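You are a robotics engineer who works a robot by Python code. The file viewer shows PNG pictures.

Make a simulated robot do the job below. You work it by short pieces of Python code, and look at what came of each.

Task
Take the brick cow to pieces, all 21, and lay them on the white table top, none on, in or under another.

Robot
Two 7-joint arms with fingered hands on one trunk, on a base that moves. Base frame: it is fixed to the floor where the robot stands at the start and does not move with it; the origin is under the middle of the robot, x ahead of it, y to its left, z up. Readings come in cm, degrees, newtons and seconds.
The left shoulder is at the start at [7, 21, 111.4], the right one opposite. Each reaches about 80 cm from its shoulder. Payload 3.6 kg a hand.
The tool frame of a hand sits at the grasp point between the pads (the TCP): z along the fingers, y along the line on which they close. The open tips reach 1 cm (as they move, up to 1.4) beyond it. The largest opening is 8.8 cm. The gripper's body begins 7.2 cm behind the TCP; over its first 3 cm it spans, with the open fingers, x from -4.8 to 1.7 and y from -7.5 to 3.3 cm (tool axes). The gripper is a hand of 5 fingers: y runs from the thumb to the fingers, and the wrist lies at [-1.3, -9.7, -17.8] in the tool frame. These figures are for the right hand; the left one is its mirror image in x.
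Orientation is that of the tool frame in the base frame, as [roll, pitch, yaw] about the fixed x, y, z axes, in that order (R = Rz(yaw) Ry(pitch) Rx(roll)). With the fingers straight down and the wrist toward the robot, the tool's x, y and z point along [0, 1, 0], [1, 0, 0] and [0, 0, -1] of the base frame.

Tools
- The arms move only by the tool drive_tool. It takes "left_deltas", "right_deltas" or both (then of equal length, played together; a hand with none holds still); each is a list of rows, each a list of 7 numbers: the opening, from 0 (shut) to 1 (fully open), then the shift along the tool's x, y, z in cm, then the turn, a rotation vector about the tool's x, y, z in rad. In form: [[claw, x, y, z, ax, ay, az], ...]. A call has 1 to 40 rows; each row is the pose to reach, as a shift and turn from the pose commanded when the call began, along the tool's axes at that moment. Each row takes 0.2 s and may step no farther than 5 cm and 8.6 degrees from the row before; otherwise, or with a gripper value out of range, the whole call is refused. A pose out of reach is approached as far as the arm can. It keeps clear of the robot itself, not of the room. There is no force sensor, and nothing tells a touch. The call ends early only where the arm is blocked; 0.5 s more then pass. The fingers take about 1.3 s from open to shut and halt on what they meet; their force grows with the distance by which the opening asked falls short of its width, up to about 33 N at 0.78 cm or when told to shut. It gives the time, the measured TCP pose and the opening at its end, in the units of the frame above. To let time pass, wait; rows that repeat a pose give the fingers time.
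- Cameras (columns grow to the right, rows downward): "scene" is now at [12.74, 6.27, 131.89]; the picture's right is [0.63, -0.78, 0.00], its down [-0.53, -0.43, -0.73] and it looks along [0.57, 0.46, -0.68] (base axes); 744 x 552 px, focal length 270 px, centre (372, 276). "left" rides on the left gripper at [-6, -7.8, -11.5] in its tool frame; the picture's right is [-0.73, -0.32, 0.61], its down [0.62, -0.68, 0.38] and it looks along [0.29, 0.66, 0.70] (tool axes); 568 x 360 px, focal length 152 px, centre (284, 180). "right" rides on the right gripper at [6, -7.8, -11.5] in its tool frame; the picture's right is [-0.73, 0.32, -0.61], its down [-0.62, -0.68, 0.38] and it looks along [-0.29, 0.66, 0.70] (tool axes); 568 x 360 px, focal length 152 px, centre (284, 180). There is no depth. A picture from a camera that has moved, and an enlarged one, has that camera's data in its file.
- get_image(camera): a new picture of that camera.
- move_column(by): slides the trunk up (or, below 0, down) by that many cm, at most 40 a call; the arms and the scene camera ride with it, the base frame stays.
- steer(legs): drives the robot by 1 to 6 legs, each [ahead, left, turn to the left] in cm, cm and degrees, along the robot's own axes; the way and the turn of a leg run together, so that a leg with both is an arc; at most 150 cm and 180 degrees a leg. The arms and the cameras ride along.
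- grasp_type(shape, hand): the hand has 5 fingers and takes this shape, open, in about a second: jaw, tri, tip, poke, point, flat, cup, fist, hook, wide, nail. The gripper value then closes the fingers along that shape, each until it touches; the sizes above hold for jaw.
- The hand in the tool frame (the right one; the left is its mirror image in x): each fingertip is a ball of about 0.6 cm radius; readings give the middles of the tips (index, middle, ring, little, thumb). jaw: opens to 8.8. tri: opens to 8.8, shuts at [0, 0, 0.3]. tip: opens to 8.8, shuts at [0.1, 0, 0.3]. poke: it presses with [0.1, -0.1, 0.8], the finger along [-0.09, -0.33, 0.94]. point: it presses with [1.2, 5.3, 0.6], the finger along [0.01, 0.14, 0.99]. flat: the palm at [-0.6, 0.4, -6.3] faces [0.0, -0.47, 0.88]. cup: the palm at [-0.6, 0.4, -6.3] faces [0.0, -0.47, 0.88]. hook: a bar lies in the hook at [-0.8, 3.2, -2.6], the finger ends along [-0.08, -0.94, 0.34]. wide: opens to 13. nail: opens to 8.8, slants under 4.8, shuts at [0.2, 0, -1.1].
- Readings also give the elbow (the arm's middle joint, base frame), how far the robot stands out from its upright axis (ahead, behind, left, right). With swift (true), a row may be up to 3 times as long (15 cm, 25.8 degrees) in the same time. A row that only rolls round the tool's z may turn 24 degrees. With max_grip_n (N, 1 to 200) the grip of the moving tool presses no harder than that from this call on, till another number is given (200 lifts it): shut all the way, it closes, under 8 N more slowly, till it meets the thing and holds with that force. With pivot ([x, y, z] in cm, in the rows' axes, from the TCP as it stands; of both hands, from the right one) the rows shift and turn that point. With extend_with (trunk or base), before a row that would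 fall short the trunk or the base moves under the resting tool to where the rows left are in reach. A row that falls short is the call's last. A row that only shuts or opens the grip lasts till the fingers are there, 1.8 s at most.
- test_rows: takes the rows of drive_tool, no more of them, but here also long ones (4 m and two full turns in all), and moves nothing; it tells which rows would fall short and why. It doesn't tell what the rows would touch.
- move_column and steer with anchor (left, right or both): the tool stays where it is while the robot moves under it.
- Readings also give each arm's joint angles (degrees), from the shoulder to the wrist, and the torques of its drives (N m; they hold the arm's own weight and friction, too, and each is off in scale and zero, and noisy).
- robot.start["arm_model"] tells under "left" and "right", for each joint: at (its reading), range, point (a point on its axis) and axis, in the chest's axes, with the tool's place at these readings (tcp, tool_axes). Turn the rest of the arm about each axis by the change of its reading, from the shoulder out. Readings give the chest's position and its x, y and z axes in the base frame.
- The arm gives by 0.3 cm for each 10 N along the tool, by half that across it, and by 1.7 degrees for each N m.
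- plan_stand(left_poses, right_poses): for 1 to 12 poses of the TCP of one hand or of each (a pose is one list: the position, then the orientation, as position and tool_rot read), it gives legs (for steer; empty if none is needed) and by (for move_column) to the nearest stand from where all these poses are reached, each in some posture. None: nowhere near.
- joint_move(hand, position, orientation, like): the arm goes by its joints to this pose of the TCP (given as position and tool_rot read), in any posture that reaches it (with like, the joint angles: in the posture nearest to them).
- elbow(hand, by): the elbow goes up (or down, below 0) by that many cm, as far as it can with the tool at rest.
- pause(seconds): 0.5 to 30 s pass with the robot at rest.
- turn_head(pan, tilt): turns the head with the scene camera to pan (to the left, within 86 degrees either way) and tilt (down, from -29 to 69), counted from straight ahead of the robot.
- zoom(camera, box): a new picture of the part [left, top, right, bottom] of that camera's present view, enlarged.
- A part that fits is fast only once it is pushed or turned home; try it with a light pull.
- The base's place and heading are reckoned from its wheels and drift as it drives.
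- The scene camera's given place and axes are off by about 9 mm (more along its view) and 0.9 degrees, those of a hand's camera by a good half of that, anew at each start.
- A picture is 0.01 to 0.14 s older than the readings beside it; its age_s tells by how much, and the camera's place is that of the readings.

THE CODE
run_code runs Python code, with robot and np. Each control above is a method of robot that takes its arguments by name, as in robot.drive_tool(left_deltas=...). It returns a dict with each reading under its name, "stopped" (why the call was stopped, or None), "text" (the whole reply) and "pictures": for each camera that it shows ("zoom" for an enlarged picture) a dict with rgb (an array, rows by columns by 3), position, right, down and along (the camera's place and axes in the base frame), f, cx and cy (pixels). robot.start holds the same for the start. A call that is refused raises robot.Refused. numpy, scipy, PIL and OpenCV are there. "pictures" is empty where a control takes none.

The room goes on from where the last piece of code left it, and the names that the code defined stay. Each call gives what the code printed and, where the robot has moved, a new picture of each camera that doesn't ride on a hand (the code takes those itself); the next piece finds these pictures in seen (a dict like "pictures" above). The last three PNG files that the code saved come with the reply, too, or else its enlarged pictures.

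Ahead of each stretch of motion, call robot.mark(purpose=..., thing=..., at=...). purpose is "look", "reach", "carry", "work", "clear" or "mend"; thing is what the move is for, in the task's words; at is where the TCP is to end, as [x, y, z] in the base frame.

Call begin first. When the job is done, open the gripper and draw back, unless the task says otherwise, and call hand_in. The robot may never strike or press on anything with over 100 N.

Request:
begin()

```text
The code runs in /workdir/runs/start0.
clock: 0.0
left_position: [36.25, 45.21, 106.33]
left_tool_rot: [180.0, 0.0, 90.0]
left_grip_width: 8.77
left_shape: jaw
left_fingertips: [[-0.61, 4.9, 0.25], [0.91, 4.96, 0.25], [2.34, 4.97, -0.02], [3.56, 4.78, -1.59], [0.01, -4.99, 0.07]]
left_joint angles: [49.2, 122.3, -40.1, 121.3, 108.1, -53.9, 10.4]
left_joint torques: [1.21, 6.38, 5.38, -2.01, -0.01, 0.52, 0.0]
left_elbow: [-2.82, 48.2, 122.57]
right_position: [47.15, 6.26, 105.84]
right_tool_rot: [-179.8, -0.1, 90.0]
right_grip_width: 8.78
right_shape: jaw
right_fingertips: [[0.55, 4.85, 0.18], [-0.9, 4.99, 0.29], [-2.29, 5.04, 0.0], [-3.63, 4.83, -1.6], [0.01, -5.0, 0.09]]
right_joint angles: [121.7, 11.2, -99.8, 103.9, -97.7, 80.8, -86.1]
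right_joint torques: [11.66, 0.49, 3.92, -1.67, -0.39, 0.05, 0.02]
right_elbow: [32.86, -24.43, 126.96]
trunk travel left (down, up): [-65.0, 29.0]
robot x, y, heading: [0.38, 0.15, 0.1]
stands out: [53.4, 26.7, 55.0, 29.5]
chest position: [0.23, 0.23, 111.4]
chest axes: [[1.0, 0.0, -0.0018], [0.0, 1.0, -0.0017], [0.0018, 0.0017, 1.0]]
head pan, tilt: [38.9, 42.6]
at 0 s; pictures: scene
```

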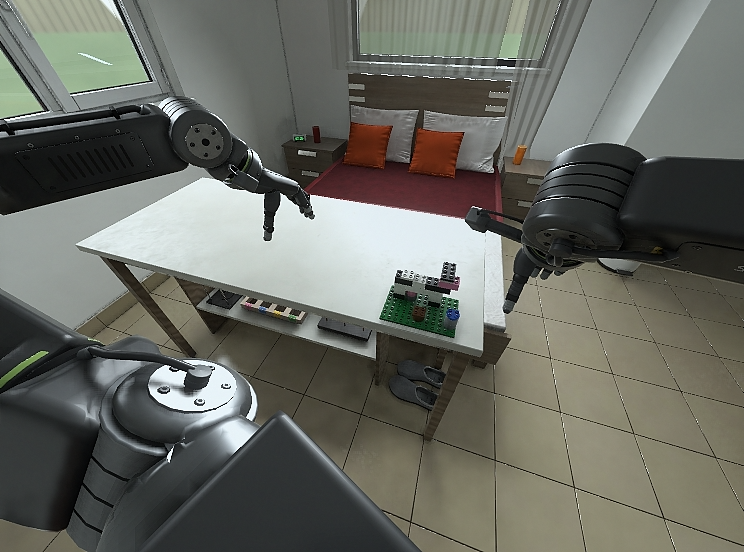

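```python
from PIL import Image
import json
def save(p,name,scale=1):
    im=Image.fromarray(np.asarray(p['rgb']).astype(np.uint8))
    if scale!=1: im=im.resize((int(im.width*scale),int(im.height*scale)),Image.LANCZOS)
    im.save(name)
print(robot.start.keys())
print(robot.start['arm_model'])
r=robot.zoom(camera='scene',box=[365,245,485,345])
z=r['pictures']['zoom']; print({k:v for k,v in z.items() if k!='rgb'}, z['rgb'].shape)
save(z,'z.png')
for c in ['left','right']:
    r=robot.get_image(camera=c); save(r['pictures'][c],c+'.png',2)
print(r['text'])
```

```text
dict_keys(['stopped', 'text', 'clock', 'left_position', 'left_tool_rot', 'left_grip_width', 'left_shape', 'left_fingertips', 'left_joint angles', 'left_joint torques', 'left_elbow', 'right_position', 'right_tool_rot', 'right_grip_width', 'right_shape', 'right_fingertips', 'right_joint angles', 'right_joint torques', 'right_elbow', 'trunk travel left (down, up)', 'robot x, y, heading', 'stands out', 'chest position', 'chest axes', 'head pan, tilt', 'pictures', 'arm_model'])
{'left': {'at': [49.15, 122.31, -40.12, 121.35, 108.14, -53.88, 10.4], 'range': [[-66.0, 170.0], [-23.0, 147.0], [-147.0, 147.0], [2.0, 144.0], [-164.0, 164.0], [-81.0, 81.0], [-172.0, 172.0]], 'point': [[6.8, 14.05, 0.05], [6.8, 20.84, 0.06], [3.08, 28.62, 3.28], [-2.96, 47.75, 11.46], [6.63, 49.02, 12.76], [26.22, 46.14, 12.95], [29.54, 46.15, 8.56]], 'axis': [[0.0, -1.0, -0.0017], [0.6527, -0.0013, 0.7576], [0.4049, -0.8446, -0.3503], [0.0691, 0.4102, -0.9094], [-0.9893, 0.1456, -0.0095], [-0.1436, -0.9833, -0.1121], [-0.6039, -0.0026, 0.797]], 'slides': [False, False, False, False, False, False, False], 'tcp': [35.96, 44.93, -4.81], 'tool_axes': [[-0.0003, 1.0, 0.0031], [1.0, 0.0003, 0.0027], [0.0027, 0.0031, -1.0]]}, 'right': {'at': [121.74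, 11.16, -99.75, 103.92, -97.74, 80.82, -86.14], 'range': [[-66.0, 170.0], [-23.0, 147.0], [-147.0, 147.0], [2.0, 144.0], [-164.0, 164.0], [-81.0, 81.0], [-172.0, 172.0]], 'point': [[6.8, -14.42, 0.0], [6.8, -21.22, -0.01], [14.47, -23.0, 4.75], [33.1, -24.36, 15.74], [36.04, -15.05, 15.63], [36.9, 4.46, 12.37], [40.22, 4.47, 7.98]], 'axis': [[0.0, -1.0, -0.0017], [0.5276, 0.0014, -0.8495], [0.8335, -0.1944, 0.5173], [-0.4921, 0.1647, 0.8548], [0.0435, 0.9854, -0.1649], [-0.7953, -0.0658, -0.6027], [0.6039, 0.002, -0.7971]], 'slides': [False, False, False, False, False, False, False], 'tcp': [46.63, 5.76, -5.39], 'tool_axes': [[0.0001, 1.0, 0.0025], [1.0, -0.0001, 0.0026], [0.0026, 0.0025, -1.0]]}}
{'position': array([ 12.74,   6.27, 131.89]), 'right': array([ 6.280e-01, -7.782e-01,  2.000e-04]), 'down': array([-0.5278, -0.4261, -0.7348]), 'along': array([ 0.5719,  0.4613, -0.6783]), 'f': 1490.7, 'cx': 79.4, 'cy': 171.1, 'age_s': 0.016} (552, 744, 3)
taken
at 0 s; pictures: z.png, left.png, right.png
```

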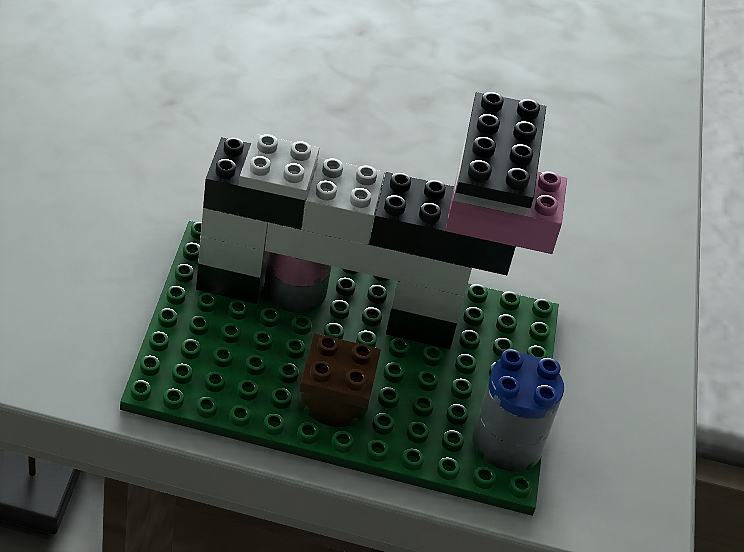

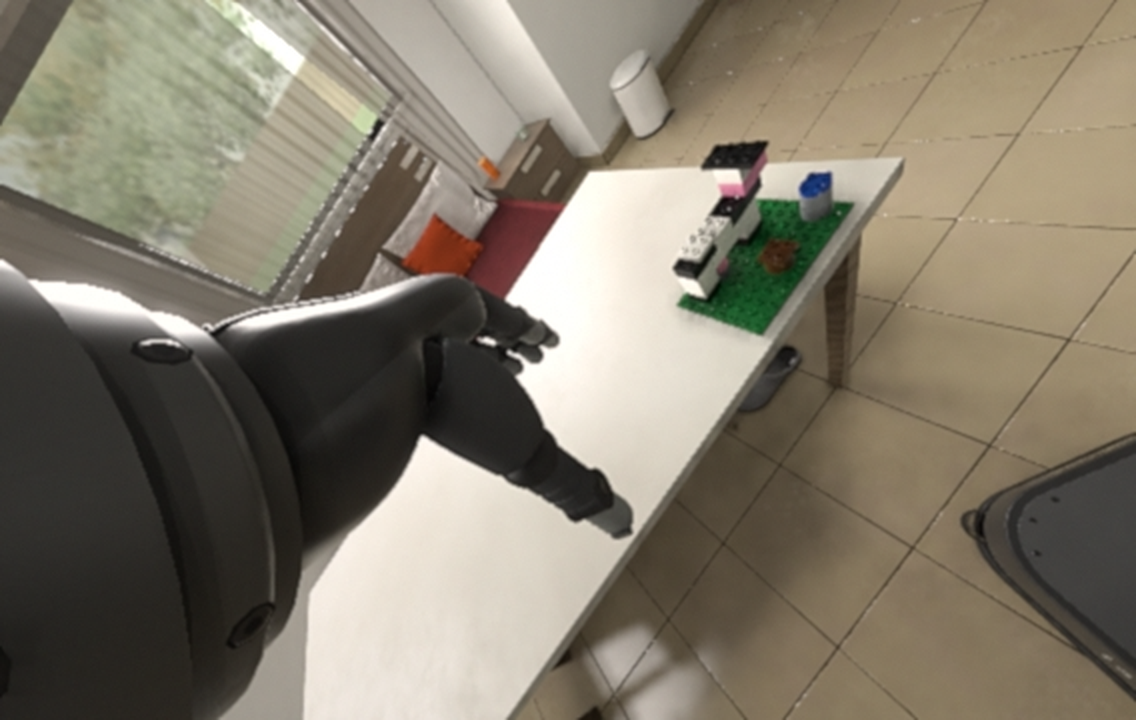

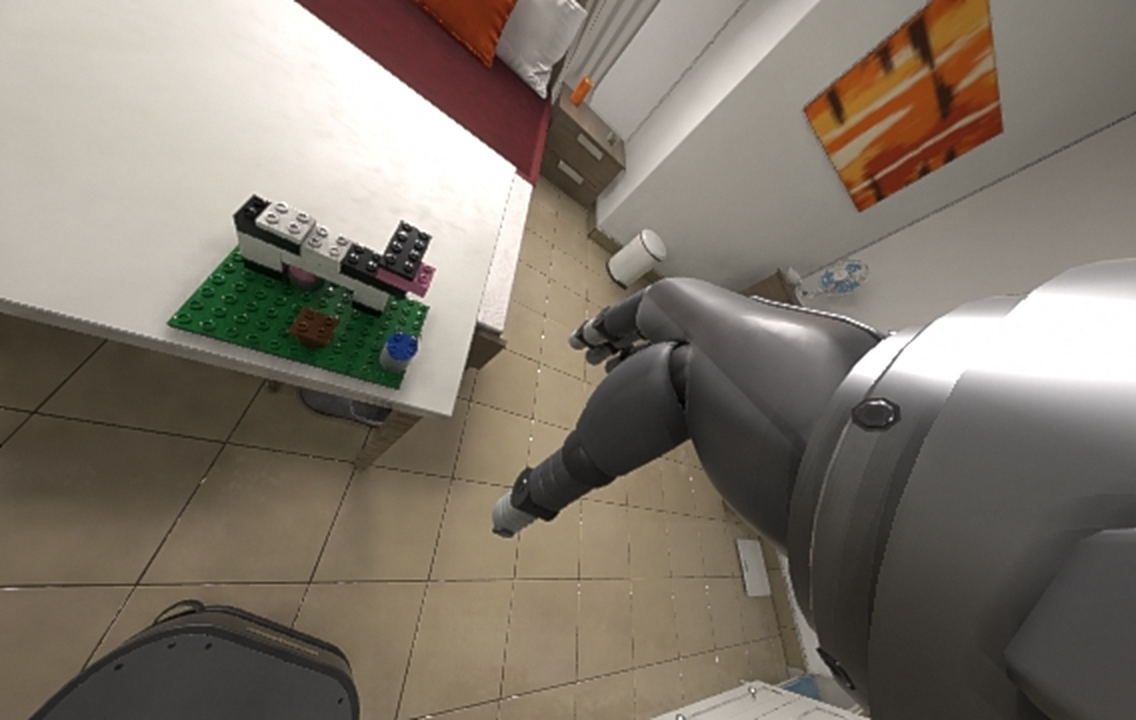

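```python
P={}
def zm(cam,box,name,scale=1):
    r=robot.zoom(camera=cam,box=box); z=r['pictures']['zoom']; P[name]=z; save(z,name+'.png',scale)
    print(name,{k:(np.round(v,4).tolist() if k!='rgb' else v.shape) for k,v in z.items()})
    return z
P['z0']=z
zm('scene',[380,255,470,322],'s1',1.6)
zm('left',[325,60,445,175],'l1',2)
zm('right',[75,85,230,205],'r1',2)
```

```text
s1 {'position': [12.74, 6.27, 131.89], 'right': [0.628, -0.7782, 0.0002], 'down': [-0.5278, -0.4261, -0.7348], 'along': [0.5719, 0.4613, -0.6783], 'f': 2224.9, 'cx': -64.7, 'cy': 173.0, 'age_s': 0.016, 'rgb': (552, 744, 3)}
l1 {'position': [28.47, 39.43, 117.74], 'right': [-0.3241, -0.7262, -0.6064], 'down': [-0.6816, 0.6237, -0.3827], 'along': [0.6561, 0.2892, -0.6971], 'f': 477.5, 'cx': -32.2, 'cy': 375.7, 'age_s': 0.042, 'rgb': (360, 568, 3)}
r1 {'position': [39.29, 12.14, 117.38], 'right': [0.3232, -0.7258, 0.6072], 'down': [-0.6824, -0.6233, -0.3819], 'along': [0.6557, -0.2909, -0.6967], 'f': 457.6, 'cx': 678.5, 'cy': 285.0, 'age_s': 0.039, 'rgb': (360, 568, 3)}
at 0 s; pictures: s1.png, l1.png, r1.png
```

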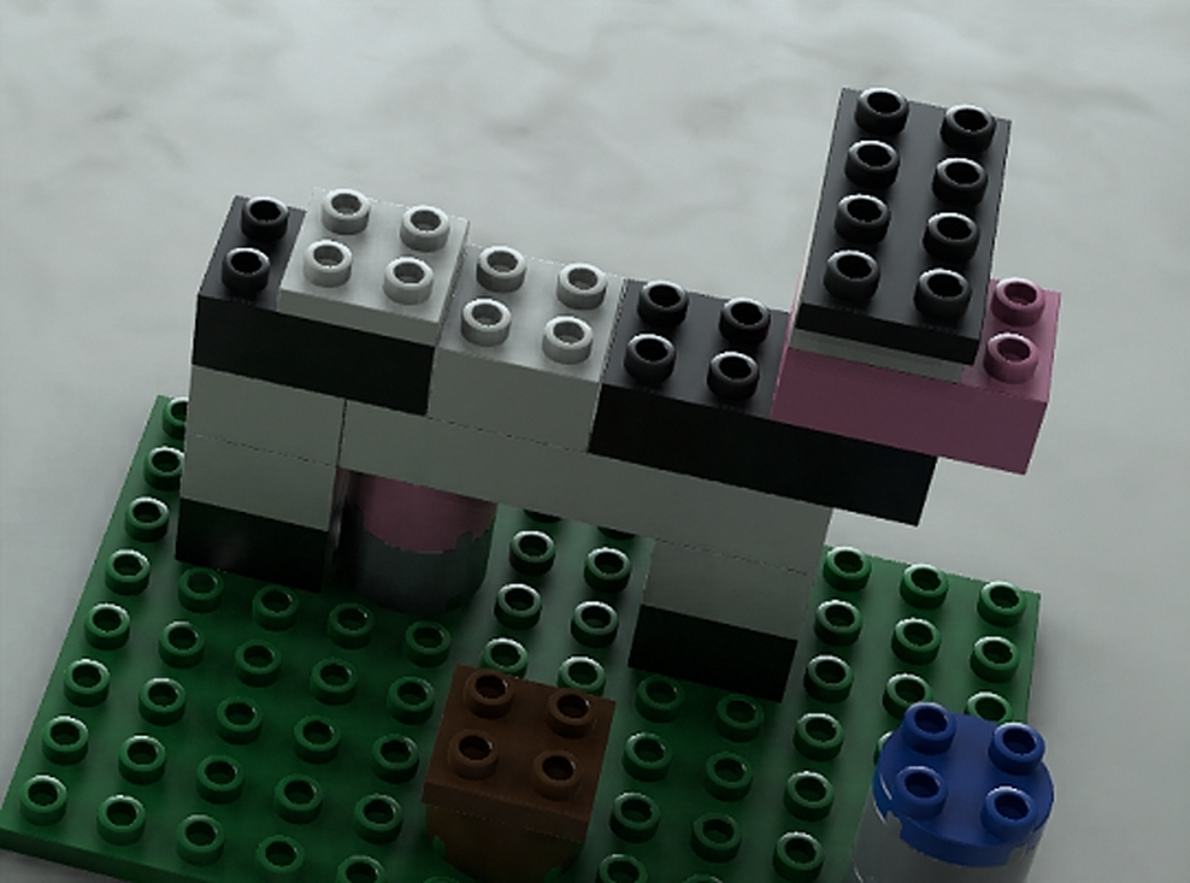

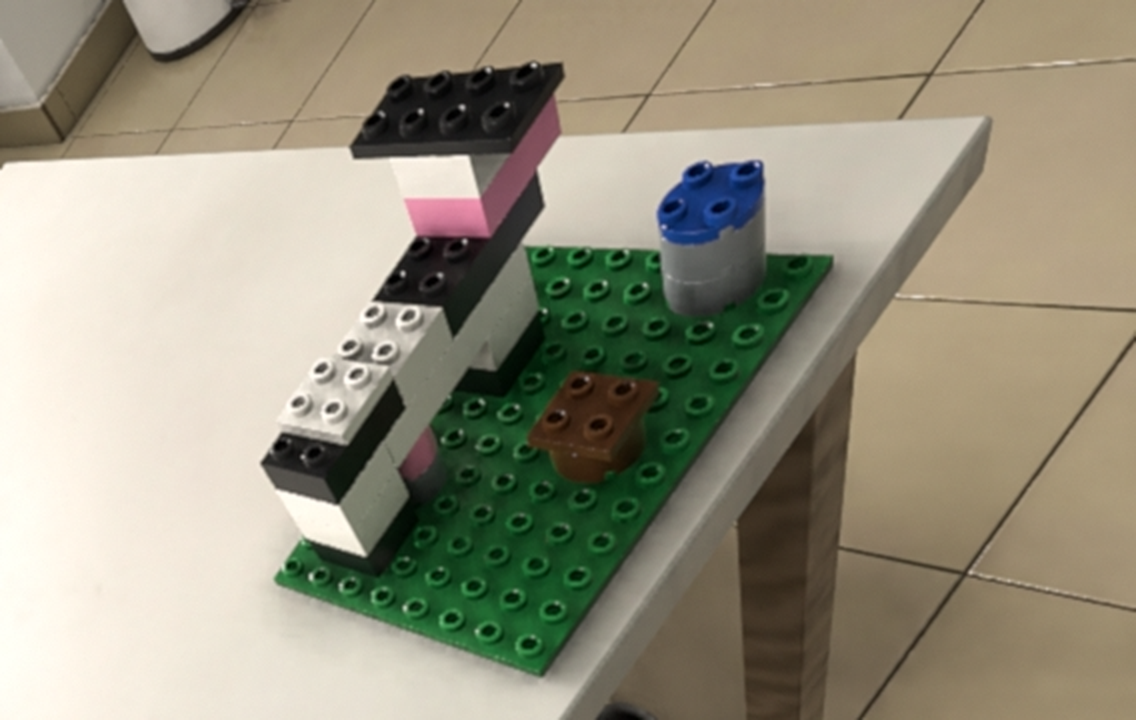

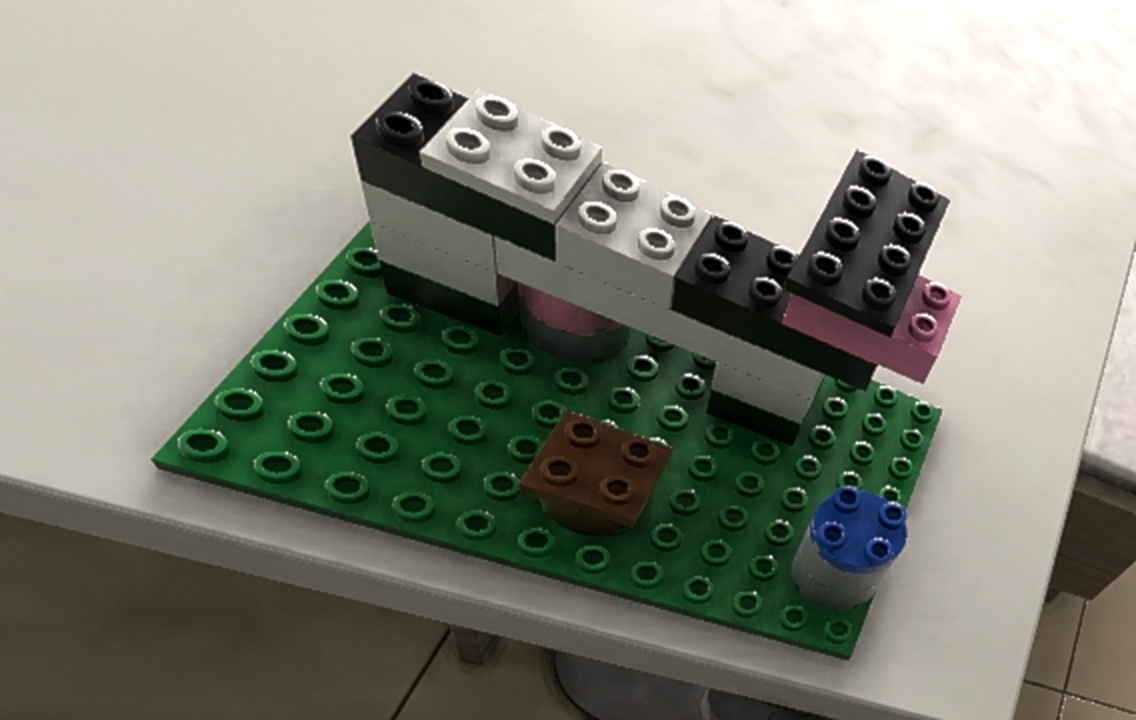

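```python
def ray(p,u,v):
    d=np.array(p['along'])+np.array(p['right'])*(u-p['cx'])/p['f']+np.array(p['down'])*(v-p['cy'])/p['f']
    return np.array(p['position'],float), d/np.linalg.norm(d)
def tri(*obs):
    A=np.zeros((3,3));b=np.zeros(3);R=[]
    for p,u,v in obs:
        o,d=ray(p,u,v);M=np.eye(3)-np.outer(d,d);A+=M;b+=M@o;R.append((o,M))
    x=np.linalg.solve(A,b)
    return x,[round(float(np.linalg.norm(M@(x-o))),2) for o,M in R]
def proj(p,X):
    X=np.atleast_2d(X)-np.array(p['position'])
    z=X@np.array(p['along'])
    return np.c_[X@np.array(p['right'])/z*p['f']+p['cx'],X@np.array(p['down'])/z*p['f']+p['cy']]
def onz(p,u,v,z):
    o,d=ray(p,u,v);return o+d*(z-o[2])/d[2]
np.set_printoptions(precision=2,suppress=True,linewidth=160)
z0,l1,r1,s1=P['z0'],P['l1'],P['r1'],P['s1']
print('NL',tri((z0,121,404),(l1,543/2,670/2),(r1,153/2,461/2)))
print('NR',tri((z0,534,510),(l1,831/2,257/2),(r1,850/2,655/2)))
print('FR',tri((z0,558,304),(r1,941/2,409/2)))
print('FL',tri((z0,189,222),(l1,277/2,578/2)))
print('tablecorner',tri((l1,989/2,118/2),(P['z0'],692,600)))
print('head stud near-left',tri((s1,852/1.6,268/1.6),(l1,499/2,112/2),(r1,825/2,265/2)))
print('head stud far-right',tri((s1,968/1.6,122/1.6),(l1,399/2,84/2),(r1,923/2,192/2)))
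print('rear stud near',tri((s1,246/1.6,265/1.6),(l1,313/2,451/2),(r1,400/2,124/2)))
zm('scene',[385,275,435,312],'s2',1.5)
zm('scene',[420,255,470,292],'s3',1.5)
zm('scene',[405,295,465,340],'s4',1.5)
```

```text
NL (array([47.14, 31.33, 78.98]), [0.49, 0.23, 0.49])
NR (array([53.58, 14.04, 79.3 ]), [0.67, 0.32, 0.41])
FR (array([69.36, 19.52, 73.99]), [0.26, 0.26])
FL (array([58.38, 35.65, 79.03]), [0.42, 0.42])
tablecorner (array([54.03,  7.36, 78.76]), [0.63, 0.63])
head stud near-left (array([58.14, 21.5 , 91.57]), [0.81, 0.36, 0.48])
head stud far-right (array([63.  , 21.72, 91.63]), [0.91, 0.4, 0.52])
rear stud near (array([56.08, 32.3 , 86.91]), [0.77, 0.35, 0.48])
s2 {'position': [12.74, 6.27, 131.89], 'right': [0.628, -0.7782, 0.0002], 'down': [-0.5278, -0.4261, -0.7348], 'along': [0.5719, 0.4613, -0.6783], 'f': 4018.4, 'cx': -193.4, 'cy': 15.6, 'age_s': 0.016, 'rgb': (552, 744, 3)}
s3 {'position': [12.74, 6.27, 131.89], 'right': [0.628, -0.7782, 0.0002], 'down': [-0.5278, -0.4261, -0.7348], 'along': [0.5719, 0.4613, -0.6783], 'f': 4018.4, 'cx': -714.2, 'cy': 313.2, 'age_s': 0.016, 'rgb': (552, 744, 3)}
s4 {'position': [12.74, 6.27, 131.89], 'right': [0.628, -0.7782, 0.0002], 'down': [-0.5278, -0.4261, -0.7348], 'along': [0.5719, 0.4613, -0.6783], 'f': 3312.7, 'cx': -400.8, 'cy': -233.1, 'age_s': 0.016, 'rgb': (552, 744, 3)}
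at 0 s; pictures: s2.png, s3.png, s4.png
```

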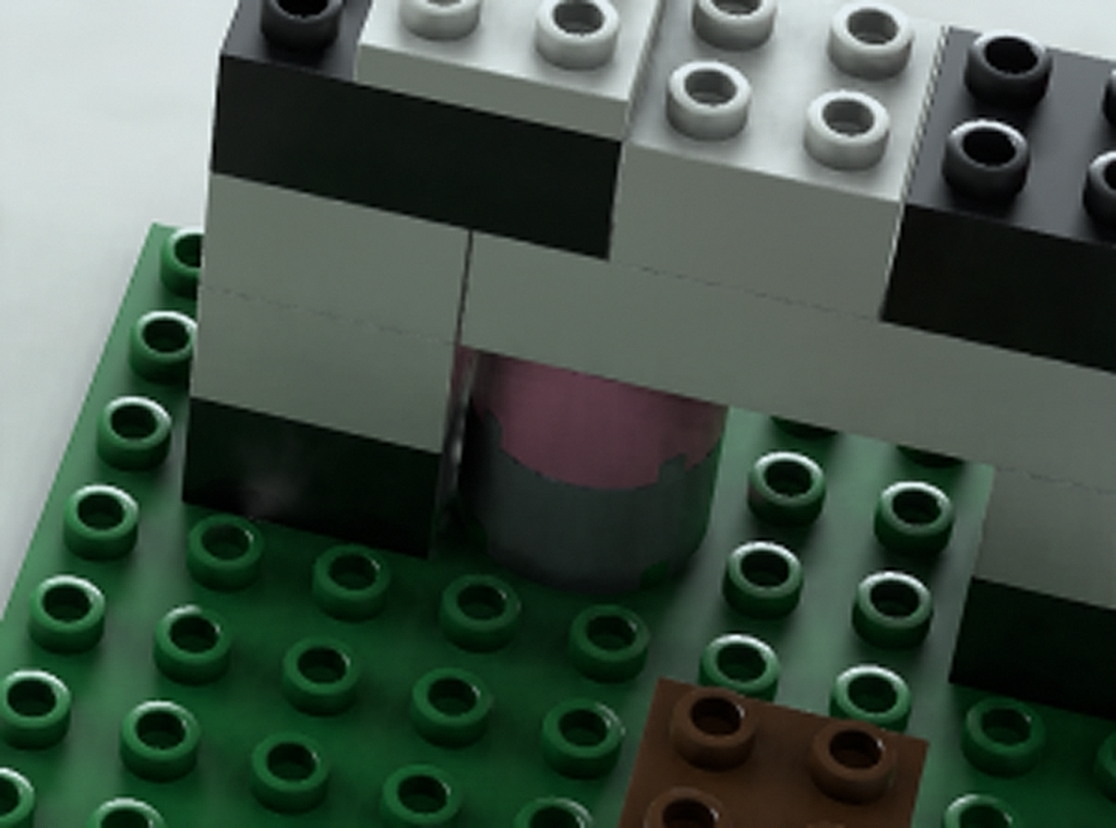

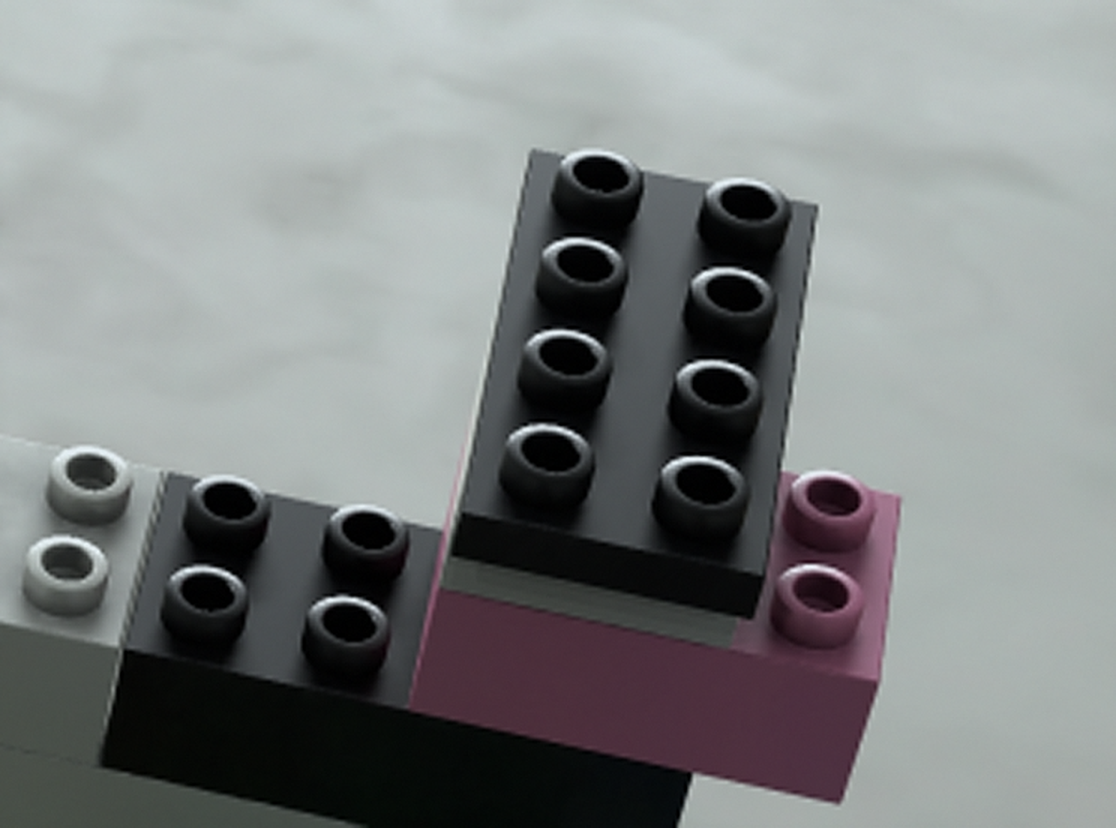

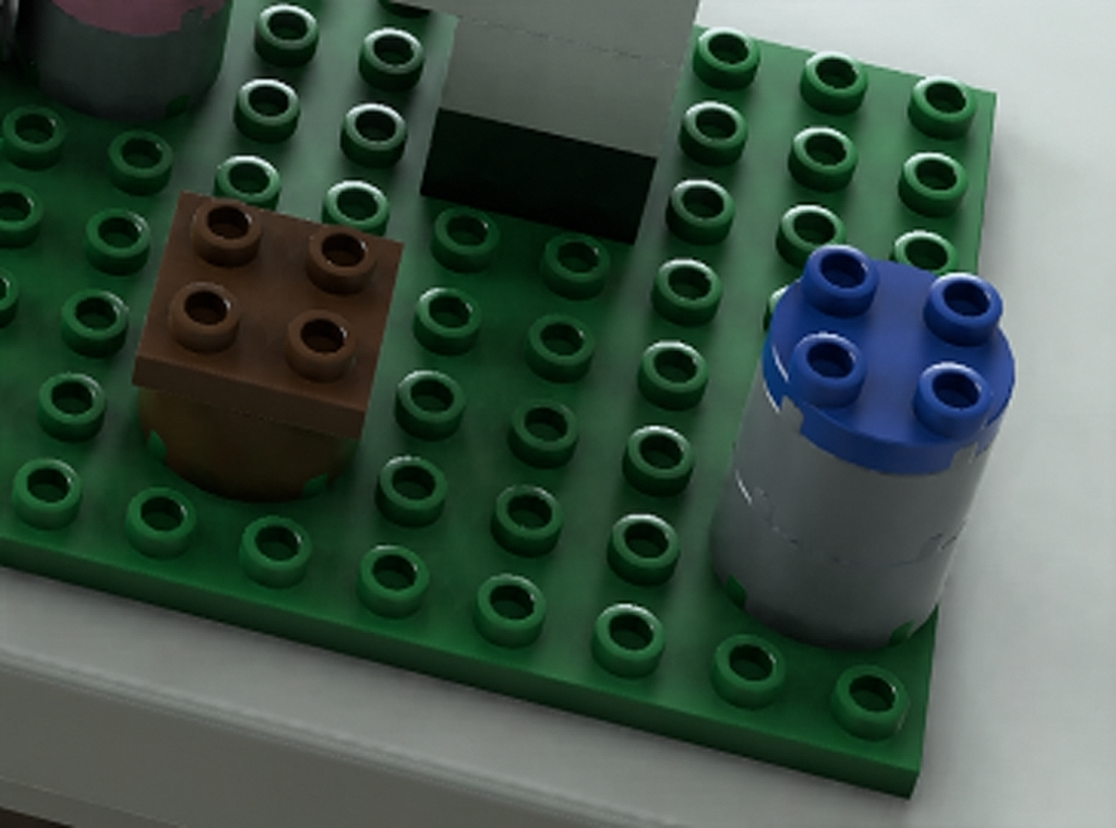

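```python
from scipy.optimize import least_squares
from scipy.spatial.transform import Rotation as Rot
import cv2
PI=1.6;BH=1.92;SH=0.45
def st(i,j,lev): return [(i+.5)*PI,(j+.5)*PI,lev*BH+SH]
obs={'s':[],'l':[],'r':[]}
def add(c,p,sc,L):
    for X,(a,b) in L: obs[c].append((p,np.array(X,float),np.array([(a+.5)/sc-.5,(b+.5)/sc-.5])))
add('s',s1,1.6,[(st(8,4,6.5),(852,268)),(st(9,4,6.5),(941,285)),(st(8,7,6.5),(883,103)),(st(9,7,6.5),(968,121)),
 (st(10,5,5),(1011,351)),(st(10,6,5),(1018,294)),(st(1,5,4),(246,263)),(st(1,6,4),(264,211)),(st(2,5,4.5),(327,255)),(st(3,6,4.5),(425,220)),
 (st(4,5,4),(486,315)),(st(5,6,4),(581,279)),(st(6,5,4),(650,350)),(st(7,6,4),(744,314)),
 (st(0,0,0),(43,793)),(st(0,4,0),(128,565)),(st(3,0,0),(280,851)),(st(11,7,0),(1002,596)),(st(9,7,0),(846,561)),
 (st(5,1,1.5),(473,744)),(st(6,2,1.5),(571,706)),(st(10,1,2.5),(921,782)),(st(11,2,2.5),(1020,739))])
add('s',P['s4'],1.5,[(st(11,0,0),(870,690)),(st(8,0,0),(511,599)),(st(4,0,0),(46,484))])
add('l',l1,2,[(st(8,4,6.5),(499,111)),(st(9,7,6.5),(400,84)),(st(9,4,6.5),(528,72)),(st(8,7,6.5),(374,121)),(st(1,5,4),(313,451)),(st(2,5,4.5),(334,407)),(st(3,6,4.5),(323,367)),(st(5,6,4),(373,313)),
 (st(0,0,0),(529,643)),(st(0,7,0),(293,564)),(st(11,0,0),(798,262)),(st(5,1,1.5),(598,424)),(st(6,2,1.5),(581,382)),(st(10,1,2.5),(720,206)),(st(11,2,2.5),(698,170))])
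add('r',r1,2,[(st(8,4,6.5),(825,264)),(st(9,7,6.5),(923,192)),(st(9,4,6.5),(879,289)),(st(8,7,6.5),(874,166)),(st(1,5,4),(400,123)),(st(2,5,4.5),(467,141)),(st(3,6,4.5),(561,137)),(st(5,6,4),(678,207)),(st(10,5,5),(924,323)),
 (st(0,0,0),(202,441)),(st(11,0,0),(838,628)),(st(11,7,0),(925,408)),(st(5,1,1.5),(558,468)),(st(6,2,1.5),(638,449)),(st(10,1,2.5),(832,532)),(st(11,2,2.5),(893,510))])
def adj(p,e):
    # e: rotvec(3) in camera axes, shift(3) in camera axes
    A=np.array([p['right'],p['down'],p['along']]).T
    U,_,Vt=np.linalg.svd(A);A=U@Vt
    B=A@Rot.from_rotvec(e[:3]).as_matrix()
    q=dict(p);q['right'],q['down'],q['along']=B.T;q['position']=np.array(p['position'])+A@e[3:6];return q
def res(x,fixs=None,det=False):
    o=x[:3];R=Rot.from_euler('z',x[3]).as_matrix();s=x[4] if fixs is None else fixs;out=[]
    for k,c in enumerate('slr'):
        e=x[6+6*k:12+6*k]
        for p,X,uv in obs[c]:
            r_=(proj(adj(p,e),o+R@(X*np.array([s,s,s*x[5]])))[0]-uv)
            if det: print(c,X,r_)
            out+=list(r_/0.7)
        f=1 if c=='s' else .55
        out+=list(e[:3]/np.radians(.55*f))+list(e[3:]/(np.array([.45,.45,.8])*f))
    return np.array(out)
x0=np.r_[47.1,31.3,79,np.radians(-69.6),1,1,np.zeros(18)]
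for fs in [None,1.0]:
    sol=least_squares(res,x0,args=(fs,));x=sol.x
    cov=np.linalg.pinv(sol.jac.T@sol.jac)
    print(x[:3],np.degrees(x[3]),x[4:6].round(4).tolist(),'cost',sol.cost,'sd',np.sqrt(np.diag(cov))[:6].round(3).tolist())
    for k in range(3): print(np.degrees(x[6+6*k:9+6*k]),x[9+6*k:12+6*k])
_=res(x,1.0,True)
```

```text
[47.1  31.42 79.19] -69.44651802879733 [0.9738, 0.9832] cost 283.92275952318084 sd [0.337, 0.206, 0.607, 0.004, 0.012, 0.002]
[-0.6   0.45  0.3 ] [-0.31 -1.44 -1.24]
[ 0.01 -0.04  0.08] [0.24 0.05 0.43]
[-0.1  -0.33 -0.33] [-0.05  0.17  0.23]
[47.61 31.61 78.  ] -69.45981245590038 [-290.4851, 0.9835] cost 286.15360161829744 sd [0.235, 0.186, 0.234, 0.004, 0.0, 0.002]
[-0.61  0.46  0.31] [-0.21 -1.24 -1.89]
[-0.1  -0.09  0.12] [0.06 0.27 0.61]
[-0.14 -0.26 -0.31] [0.15 0.22 0.6 ]
s [13.6   7.2  12.93] [ 0.4  -1.58]
s [15.2   7.2  12.93] [ 1.83 -0.34]
s [13.6  12.   12.93] [ 0.18 -2.48]
s [15.2  12.   12.93] [ 1.35 -3.01]
s [16.8   8.8  10.05] [-0.87  3.98]
s [16.8  10.4  10.05] [-0.5   4.05]
s [2.4  8.8  8.13] [-1.15  3.07]
s [ 2.4  10.4   8.13] [-0.52  3.11]
s [4.   8.8  9.09] [ 0.33 -3.22]
s [ 5.6  10.4   9.09] [ 0.11 -3.62]
s [7.2  8.8  8.13] [-0.95  3.04]
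s [ 8.8  10.4   8.13] [-0.3   2.78]
s [10.4   8.8   8.13] [-0.73  3.37]
s [12.   10.4   8.13] [0.04 2.63]
s [0.8  0.8  0.45] [-0.33  0.4 ]
s [0.8  7.2  0.45] [-0.58 -0.68]
s [5.6  0.8  0.45] [-0.18  1.66]
s [18.4  12.    0.45] [ 1.1  -1.25]
s [15.2  12.    0.45] [ 1.51 -1.32]
s [8.8  2.4  3.33] [ 1.05 -3.12]
s [10.4   4.    3.33] [ 1.26 -5.54]
s [16.8   2.4   5.25] [ 0.58 -2.34]
s [18.4   4.    5.25] [-0.19 -3.14]
s [18.4   0.8   0.45] [-0.99  1.29]
s [13.6   0.8   0.45] [-1.53  1.27]
s [7.2  0.8  0.45] [ 0.16 -0.07]
l [13.6   7.2  12.93] [-0.02  0.37]
l [15.2  12.   12.93] [ 0.19 -0.22]
l [15.2   7.2  12.93] [-0.85  0.12]
l [13.6  12.   12.93] [ 0.94 -0.83]
l [2.4  8.8  8.13] [1.91 2.03]
l [4.   8.8  9.09] [-0.65 -0.38]
l [ 5.6  10.4   9.09] [-0.6  -0.32]
l [ 8.8  10.4   8.13] [1.09 1.25]
l [0.8  0.8  0.45] [-0.46  0.36]
l [ 0.8  12.    0.45] [0.03 0.17]
l [18.4   0.8   0.45] [-0.03  1.63]
l [8.8  2.4  3.33] [-0.5 -1.3]
l [10.4   4.    3.33] [-1.36 -0.9 ]
l [16.8   2.4   5.25] [ 0.57 -0.67]
l [18.4   4.    5.25] [-0.09 -0.98]
r [13.6   7.2  12.93] [ 0.16 -0.28]
r [15.2  12.   12.93] [ 0.72 -0.17]
r [15.2   7.2  12.93] [0.4  0.16]
r [13.6  12.   12.93] [ 0.72 -0.35]
r [2.4  8.8  8.13] [-0.57  2.42]
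r [4.   8.8  9.09] [-0.4  -2.06]
r [ 5.6  10.4   9.09] [-0.55 -0.91]
r [ 8.8  10.4   8.13] [-0.7   1.77]
r [16.8   8.8  10.05] [-0.87  2.1 ]
r [0.8  0.8  0.45] [0.23 0.43]
r [18.4   0.8   0.45] [0.19 0.17]
r [18.4  12.    0.45] [-1.11  0.89]
r [8.8  2.4  3.33] [ 0.41 -1.89]
r [10.4   4.    3.33] [ 0.32 -1.48]
r [16.8   2.4   5.25] [ 0.58 -0.7 ]
r [18.4   4.    5.25] [0.45 0.36]
at 0 s; pictures: none, as the robot has not moved
```

```python
def fixX(X,ph,bh=1.92):
    lev=(X[2]-0.45)/1.92; n=np.floor(lev+1e-3); fr=lev-n
    return np.array([X[0],X[1],n*bh+(ph if fr>.2 else 0)])
def res(x,fixs=None,det=False):
    o=x[:3];R=Rot.from_euler('z',x[3]).as_matrix();s=x[4] if fixs is None else fixs;out=[]
    for k,c in enumerate('slr'):
        e=x[6+6*k:12+6*k]
        for p,X,uv in obs[c]:
            r_=(proj(adj(p,e),o+R@(fixX(X,x[24],x[5])*s))[0]-uv)
            if det: print(c,X,r_)
            out+=list(r_/0.5)
        f=1 if c=='s' else .55
        out+=list(e[:3]/np.radians(.55*f))+list(e[3:]/(np.array([.45,.45,.8])*f))
    return np.array(out)
x0=np.r_[47.1,31.3,79,np.radians(-69.6),1,1.92,np.zeros(18),.64]
for fs in [None,1.0]:
    sol=least_squares(res,x0,args=(fs,));x=sol.x
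    cov=np.linalg.pinv(sol.jac.T@sol.jac)
    print(x[:3],np.degrees(x[3]),x[4:6].round(4).tolist(),x[24],'cost',sol.cost,'sd',np.sqrt(np.diag(cov))[:6].round(3).tolist())
    for k in range(3): print(np.degrees(x[6+6*k:9+6*k]),x[9+6*k:12+6*k])
X1=x.copy()
print(np.abs(sol.fun).max())
# stud height / plate thickness from edges
es=X1[6:12];R0=Rot.from_euler('z',X1[3]).as_matrix()
def hfit(p,sc,uv,U,V,e=es):
    q=adj(p,e);f=lambda w:proj(q,X1[:3]+R0@np.array([U,V,w[0]]))[0]-((np.array(uv)+.5)/sc-.5)
    s=least_squares(f,[0.]);return s.x,s.fun
print('plate NR top',hfit(P['s4'],1.5,(918,769),19.2,0),'bottom',hfit(P['s4'],1.5,(911,798),19.2,0))
print('plate FR top',hfit(P['s4'],1.5,(996,93),19.2,12.8))
print('A corner top',hfit(P['s3'],1.5,(763,574),16,6.4),'bot',hfit(P['s3'],1.5,(754,619),16,6.4))
print('C corner top',hfit(P['s3'],1.5,(879,681),17.6,8),'bot',hfit(P['s3'],1.5,(842,803),17.6,8))
print('O corner bot',hfit(P['s4'],1.5,(634,244),14.4,8))
```

```text
[47.11 31.46 80.08] -69.31381300482268 [0.9682, 1.9115] 0.6618349978661526 cost 61.264197192183886 sd [0.329, 0.201, 0.58, 0.004, 0.012, 0.002]
[0.05 0.57 0.1 ] [-0.5  -0.93 -1.17]
[ 0.1  -0.07  0.08] [ 0.16 -0.05  0.51]
[ 0.16 -0.35 -0.25] [-0.02  0.14  0.11]
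code5:19: RuntimeWarning: invalid value encountered in sqrt
  print(x[:3],np.degrees(x[3]),x[4:6].round(4).tolist(),x[24],'cost',sol.cost,'sd',np.sqrt(np.diag(cov))[:6].round(3).tolist())
[47.73 31.69 78.66] -69.32491884367035 [1458.8037, 1.9118] 0.6622725654291202 cost 64.79727841572158 sd [0.229, 0.182, 0.229, 0.004, nan, 0.002]
[0.04 0.59 0.11] [-0.38 -0.66 -1.97]
[ 0.   -0.1   0.11] [-0.07  0.24  0.75]
[ 0.13 -0.29 -0.24] [0.24 0.21 0.58]
2.8442355264735397
plate NR top (array([-0.38]), array([1.2 , 0.44])) bottom (array([-1.01]), array([-0.93, -0.34]))
plate FR top (array([-0.48]), array([-1.01, -0.34]))
A corner top (array([11.79]), array([1.01, 0.3 ])) bot (array([11.16]), array([-1.57, -0.46]))
C corner top (array([9.22]), array([-0.57, -0.18])) bot (array([7.33]), array([-1.52, -0.48]))
O corner bot (array([-0.37]), array([-0.21, -0.06]))
at 0 s; pictures: none, as the robot has not moved
```

```python
O=X1[:3]-np.array([0,0,.37]); TH=X1[3]; RP=Rot.from_euler('z',TH).as_matrix()
def W(X): return O+np.asarray(X,float)@RP.T
def toP(X): return (np.asarray(X,float)-O)@RP
sc0=adj(robot.start['pictures']['scene'],X1[6:12])
for n,uv in dict(NL=(77,245),NR=(482,351),FL=(203,178),FR=(486,222)).items(): print(n,toP(onz(sc0,*uv,O[2]-.64)))
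rr=robot.get_image(camera='right')['pictures']['right'];ll=robot.get_image(camera='left')['pictures']['left']
for h in (15,25,35): print(h,[onz(rr,a/2,b/2,h)[:2] for a,b in [(205,603),(330,643),(357,690),(100,660)]],onz(ll,985/2,500/2,h)[:2])
print('leg foot',toP(onz(sc0,428,440,0)))
AM=robot.start['arm_model']
def FK(side,q,full=False):
    m=AM[side];T=np.eye(4);pts=[];axs=[]
    for i in range(7):
        a=np.array(m['axis'][i]);a=a/np.linalg.norm(a);p=np.array(m['point'][i])
        pts.append(T[:3,:3]@p+T[:3,3]);axs.append(T[:3,:3]@a)
        Ri=Rot.from_rotvec(a*np.radians(q[i]-m['at'][i])).as_matrix();Ti=np.eye(4);Ti[:3,:3]=Ri;Ti[:3,3]=p-Ri@p;T=T@Ti
    pos=T[:3,:3]@np.array(m['tcp'])+T[:3,3];Rm=T[:3,:3]@np.array(m['tool_axes']).T
    return (pos,Rm,np.array(pts),np.array(axs)) if full else (pos,Rm)
def IK(side,pos,Rm,q0,wpost=0.02,it=60):
    q=np.array(q0,float);rg=np.array(AM[side]['range']);mid=rg.mean(1);hw=(rg[:,1]-rg[:,0])/2
    for k in range(it):
        p,R,pts,axs=FK(side,q,True)
        e=np.r_[(pos-p)/20,Rot.from_matrix(Rm@R.T).as_rotvec()]
        J=np.vstack([np.cross(axs,p-pts).T/20,axs.T])
        Jp=J.T@np.linalg.inv(J@J.T+1e-3*np.eye(6))
        g=-((q-mid)/hw)**5*0.3*(k<it-8)
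        dq=Jp@e+(np.eye(7)-Jp@J)@g
        dq*=min(1,.3/np.abs(dq).max());q=np.clip(q+np.degrees(dq),rg[:,0],rg[:,1])
    p,R,pts,axs=FK(side,q,True)
    return q,np.linalg.norm(p-pos)+20*Rot.from_matrix(Rm@R.T).magnitude(),np.minimum(q-rg[:,0],rg[:,1]-q).min(),pts[3]
# orientation in the plate frame: tilt>0 leans the hand's body toward +u (right); yaw about w; pit>0 leans the body toward the robot
def ORI(tilt=0,yaw=0,pit=0):
    B=np.array([[-1,0,0],[0,1,0],[0,0,-1]],float).T
    return Rot.from_euler('z',yaw,degrees=True).as_matrix()@Rot.from_euler('y',tilt,degrees=True).as_matrix()@Rot.from_euler('x',pit,degrees=True).as_matrix()@B
print(ORI(60))
C=np.array([[0,1,0],[-1,0,0],[0,0,1]],float) # plate->chest when facing v
def chk(side,X,Rm,u0,d,zc,q0):
    pos=C@(np.array(X)-np.array([u0,-d,zc-O[2]]));return IK(side,pos,C@Rm,q0)
qL=AM['left']['at'];qR=AM['right']['at']
for u0,d,zc in [(5,36,111.4),(5,42,111.4),(5,36,120),(8,42,120)]:
    print(u0,d,zc)
    for side,X,o in [('left',(14.4,9.6,12),(-20,)),('left',(3,9.6,2),(-25,)),('left',(17.6,3.2,3),(-25,)),('left',(-8,22,0),(-20,)),('left',(-30,6,0),(-20,)),('left',(3,9.6,2),(-60,)),('right',(15,9.6,10.5),(80,)),('right',(13,9.6,1.2),(55,)),('right',(4,9.6,3),(55,)),('right',(4,9.6,5),(20,))]:
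        q,e,mg,el=chk(side,X,ORI(*o),u0,d,zc,qL if side=='left' else qR);print('  ',side,X,o,q.round(0),round(e,2),round(mg),el.round(0))
```

```text
NL [-108.7    -1.37   -0.64]
NR [25.8  -1.57 -0.64]
FL [-109.27   57.92   -0.64]
FR [26.22 58.95 -0.64]
15 [array([23.1 , 16.67]), array([23.87, -8.2 ]), array([ 18.8 , -18.85]), array([13.16, 22.85])] [22.44 14.23]
25 [array([24.68, 16.23]), array([25.38, -6.21]), array([ 20.8 , -15.83]), array([15.71, 21.81])] [23.03 16.69]
35 [array([26.26, 15.79]), array([26.88, -4.22]), array([ 22.8, -12.8]), array([18.27, 20.76])] [23.61 19.14]
leg foot [ 23.89   1.68 -78.29]
[[-0.5   0.   -0.87]
 [ 0.    1.    0.  ]
 [ 0.87  0.   -0.5 ]]
5 36 111.4
   left (14.4, 9.6, 12) (-20,) [-66. 147.  65. 121.  47. -62. 131.] 23.19 0 [32. 35. 10.]
   left (3, 9.6, 2) (-25,) [ 50.  40. -77. 121.  23. -65.  92.] 0.0 16 [ 27.  38. -16.]
   left (17.6, 3.2, 3) (-25,) [ 67.  13. -99. 116.  21. -79. 119.] 0.0 2 [ 35.  25. -12.]
   left (-8, 22, 0) (-20,) [ 49.  42. -63.  95.  43. -51.  59.] 0.0 30 [ 26.  39. -15.]
   left (-30, 6, 0) (-20,) [ 28.  90. -62. 114.  67. -18.  42.] 0.0 30 [ 9. 52. -1.]
   left (3, 9.6, 2) (-60,) [ 18.  42. -49. 114.  36. -26.  77.] 0.0 30 [ 16.  40. -22.]
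   right (15, 9.6, 10.5) (80,) [  48.   66.  -82.  117. -111.  -11. -104.] 0.0 27 [ 18. -48. -10.]
   right (13, 9.6, 1.2) (55,) [  13.   48.  -41.  115. -132.   28. -117.] 0.0 29 [ 14. -43. -21.]
   right (4, 9.6, 3) (55,) [  13.   29.  -39.  116. -148.   43. -113.] 0.0 16 [ 15. -34. -27.]
   right (4, 9.6, 5) (20,) [  85.   30. -108.  120. -148.   64.  -65.] 0.0 16 [ 35. -34.  -3.]
5 42 111.4
   left (14.4, 9.6, 12) (-20,) [-66. 147.  64. 110.  51. -54. 122.] 24.81 0 [32. 35. 10.]
   left (3, 9.6, 2) (-25,) [ 53.  36. -74. 108.  30. -59.  84.] 0.0 22 [ 28.  37. -15.]
   left (17.6, 3.2, 3) (-25,) [ 65.  14. -92. 106.  24. -72. 109.] 0.0 9 [ 34.  25. -13.]
   left (-8, 22, 0) (-20,) [ 53.  33. -61.  77.  49. -49.  47.] 0.0 32 [ 29.  35. -15.]
   left (-30, 6, 0) (-20,) [ 29.  79. -53. 103.  76. -29.  29.] 0.0 41 [12. 51. -6.]
   left (3, 9.6, 2) (-60,) [ 27.  37. -49. 102.  51. -26.  63.] 0.0 42 [ 20.  38. -22.]
   right (15, 9.6, 10.5) (80,) [  67.   59. -100.  104. -117.  -17.  -90.] 0.0 40 [ 23. -46.  -8.]
   right (13, 9.6, 1.2) (55,) [  35.   49.  -61.  103. -125.   20. -114.] 0.0 39 [ 21. -43. -17.]
   right (4, 9.6, 3) (55,) [  28.   31.  -49.  104. -141.   36. -109.] 0.0 23 [ 22. -35. -23.]
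   right (4, 9.6, 5) (20,) [  83.   29. -103.  108. -142.   58.  -76.] 0.0 22 [ 35. -34.  -4.]
5 36 120
   left (14.4, 9.6, 12) (-20,) [ 74.  16. -99. 109.  30. -72. 112.] 0.0 9 [36. 27. -9.]
   left (3, 9.6, 2) (-25,) [ 26.  33. -61. 110.  13. -57.  77.] 0.0 24 [ 20.  35. -24.]
   left (17.6, 3.2, 3) (-25,) [ 16.   6. -61. 106.  -8. -71.  74.] 0.0 10 [ 17.  22. -29.]
   left (-8, 22, 0) (-20,) [ 36.  34. -54.  83.  36. -44.  50.] 0.0 37 [ 24.  36. -21.]
   left (-30, 6, 0) (-20,) [ 26.  80. -69. 103.  54. -11.  48.] 0.0 41 [11. 51. -7.]
   left (3, 9.6, 2) (-60,) [ 19.  39. -59.  99.  32. -11.  77.] 0.0 45 [ 17.  38. -23.]
   right (15, 9.6, 10.5) (80,) [  48.   59.  -94.  103. -118.  -24. -101.] 0.0 41 [ 20. -46. -13.]
   right (13, 9.6, 1.2) (55,) [  16.   45.  -53.  100. -128.   13. -125.] 0.0 36 [ 15. -41. -22.]
   right (4, 9.6, 3) (55,) [   8.   26.  -40.  102. -144.   30. -125.] 0.0 20 [ 13. -33. -28.]
   right (4, 9.6, 5) (20,) [  66.   30. -103.  111. -161.   62.  -70.] 0.0 3 [ 32. -34. -12.]
8 42 120
   left (14.4, 9.6, 12) (-20,) [ 69.  21. -91. 101.  32. -65.  97.] 0.0 16 [ 35.  29. -10.]
   left (3, 9.6, 2) (-25,) [ 32.  33. -58.  99.  24. -51.  68.] 0.0 30 [ 22.  35. -22.]
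   left (17.6, 3.2, 3) (-25,) [ 32.  14. -68. 100.   6. -66.  82.] 0.0 15 [ 24.  26. -25.]
   left (-8, 22, 0) (-20,) [ 43.  28. -51.  63.  49. -40.  31.] 0.0 41 [ 27.  33. -19.]
   left (-30, 6, 0) (-20,) [ 23.  71. -54.  87.  89. -21.   7.] 0.0 57 [ 13.  49. -11.]
   left (3, 9.6, 2) (-60,) [ 40.  42. -78.  87.  63.   0.  61.] 0.0 57 [ 23.  39. -19.]
   right (15, 9.6, 10.5) (80,) [  56.   49.  -99.   92. -117.  -24.  -96.] 0.0 47 [ 25. -42. -13.]
   right (13, 9.6, 1.2) (55,) [  32.   39.  -65.   88. -125.   11. -122.] 0.0 39 [ 21. -38. -21.]
   right (4, 9.6, 3) (55,) [  23.   22.  -50.   88. -142.   26. -120.] 0.0 22 [ 20. -30. -26.]
   right (4, 9.6, 5) (20,) [  70.   21. -104.   96. -153.   54.  -73.] 0.0 11 [ 34. -30. -11.]
at 0 s; pictures: none, as the robot has not moved
```

```python
zm('scene',[200,135,340,245],'h1',1.4)
zm('scene',[455,190,615,320],'h2',1.4)
print(robot.plan_stand(left_poses=[list(W([14.4,9.6,12]))+list(Rot.from_matrix(RP@ORI(-20)).as_euler('xyz',degrees=True))],right_poses=[list(W([15,9.6,10.5]))+list(Rot.from_matrix(RP@ORI(75)).as_euler('xyz',degrees=True))])['text'])
print([m for m in dir(robot) if not m.startswith('_')])
```

```text
h1 {'position': [12.74, 6.27, 131.89], 'right': [0.628, -0.7782, 0.0002], 'down': [-0.5278, -0.4261, -0.7348], 'along': [0.5719, 0.4613, -0.6783], 'f': 1355.2, 'cx': 883.9, 'cy': 707.6, 'age_s': 0.016, 'rgb': (552, 744, 3)}
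h2 {'position': [12.74, 6.27, 131.89], 'right': [0.628, -0.7782, 0.0002], 'down': [-0.5278, -0.4261, -0.7348], 'along': [0.5719, 0.4613, -0.6783], 'f': 1146.7, 'cx': -320.1, 'cy': 365.2, 'age_s': 0.016, 'rgb': (552, 744, 3)}
legs: [[15.0, 0.0, 0.0]]
by: 0.0
['Refused', 'start']
at 0 s; pictures: scene, h1.png, h2.png
```

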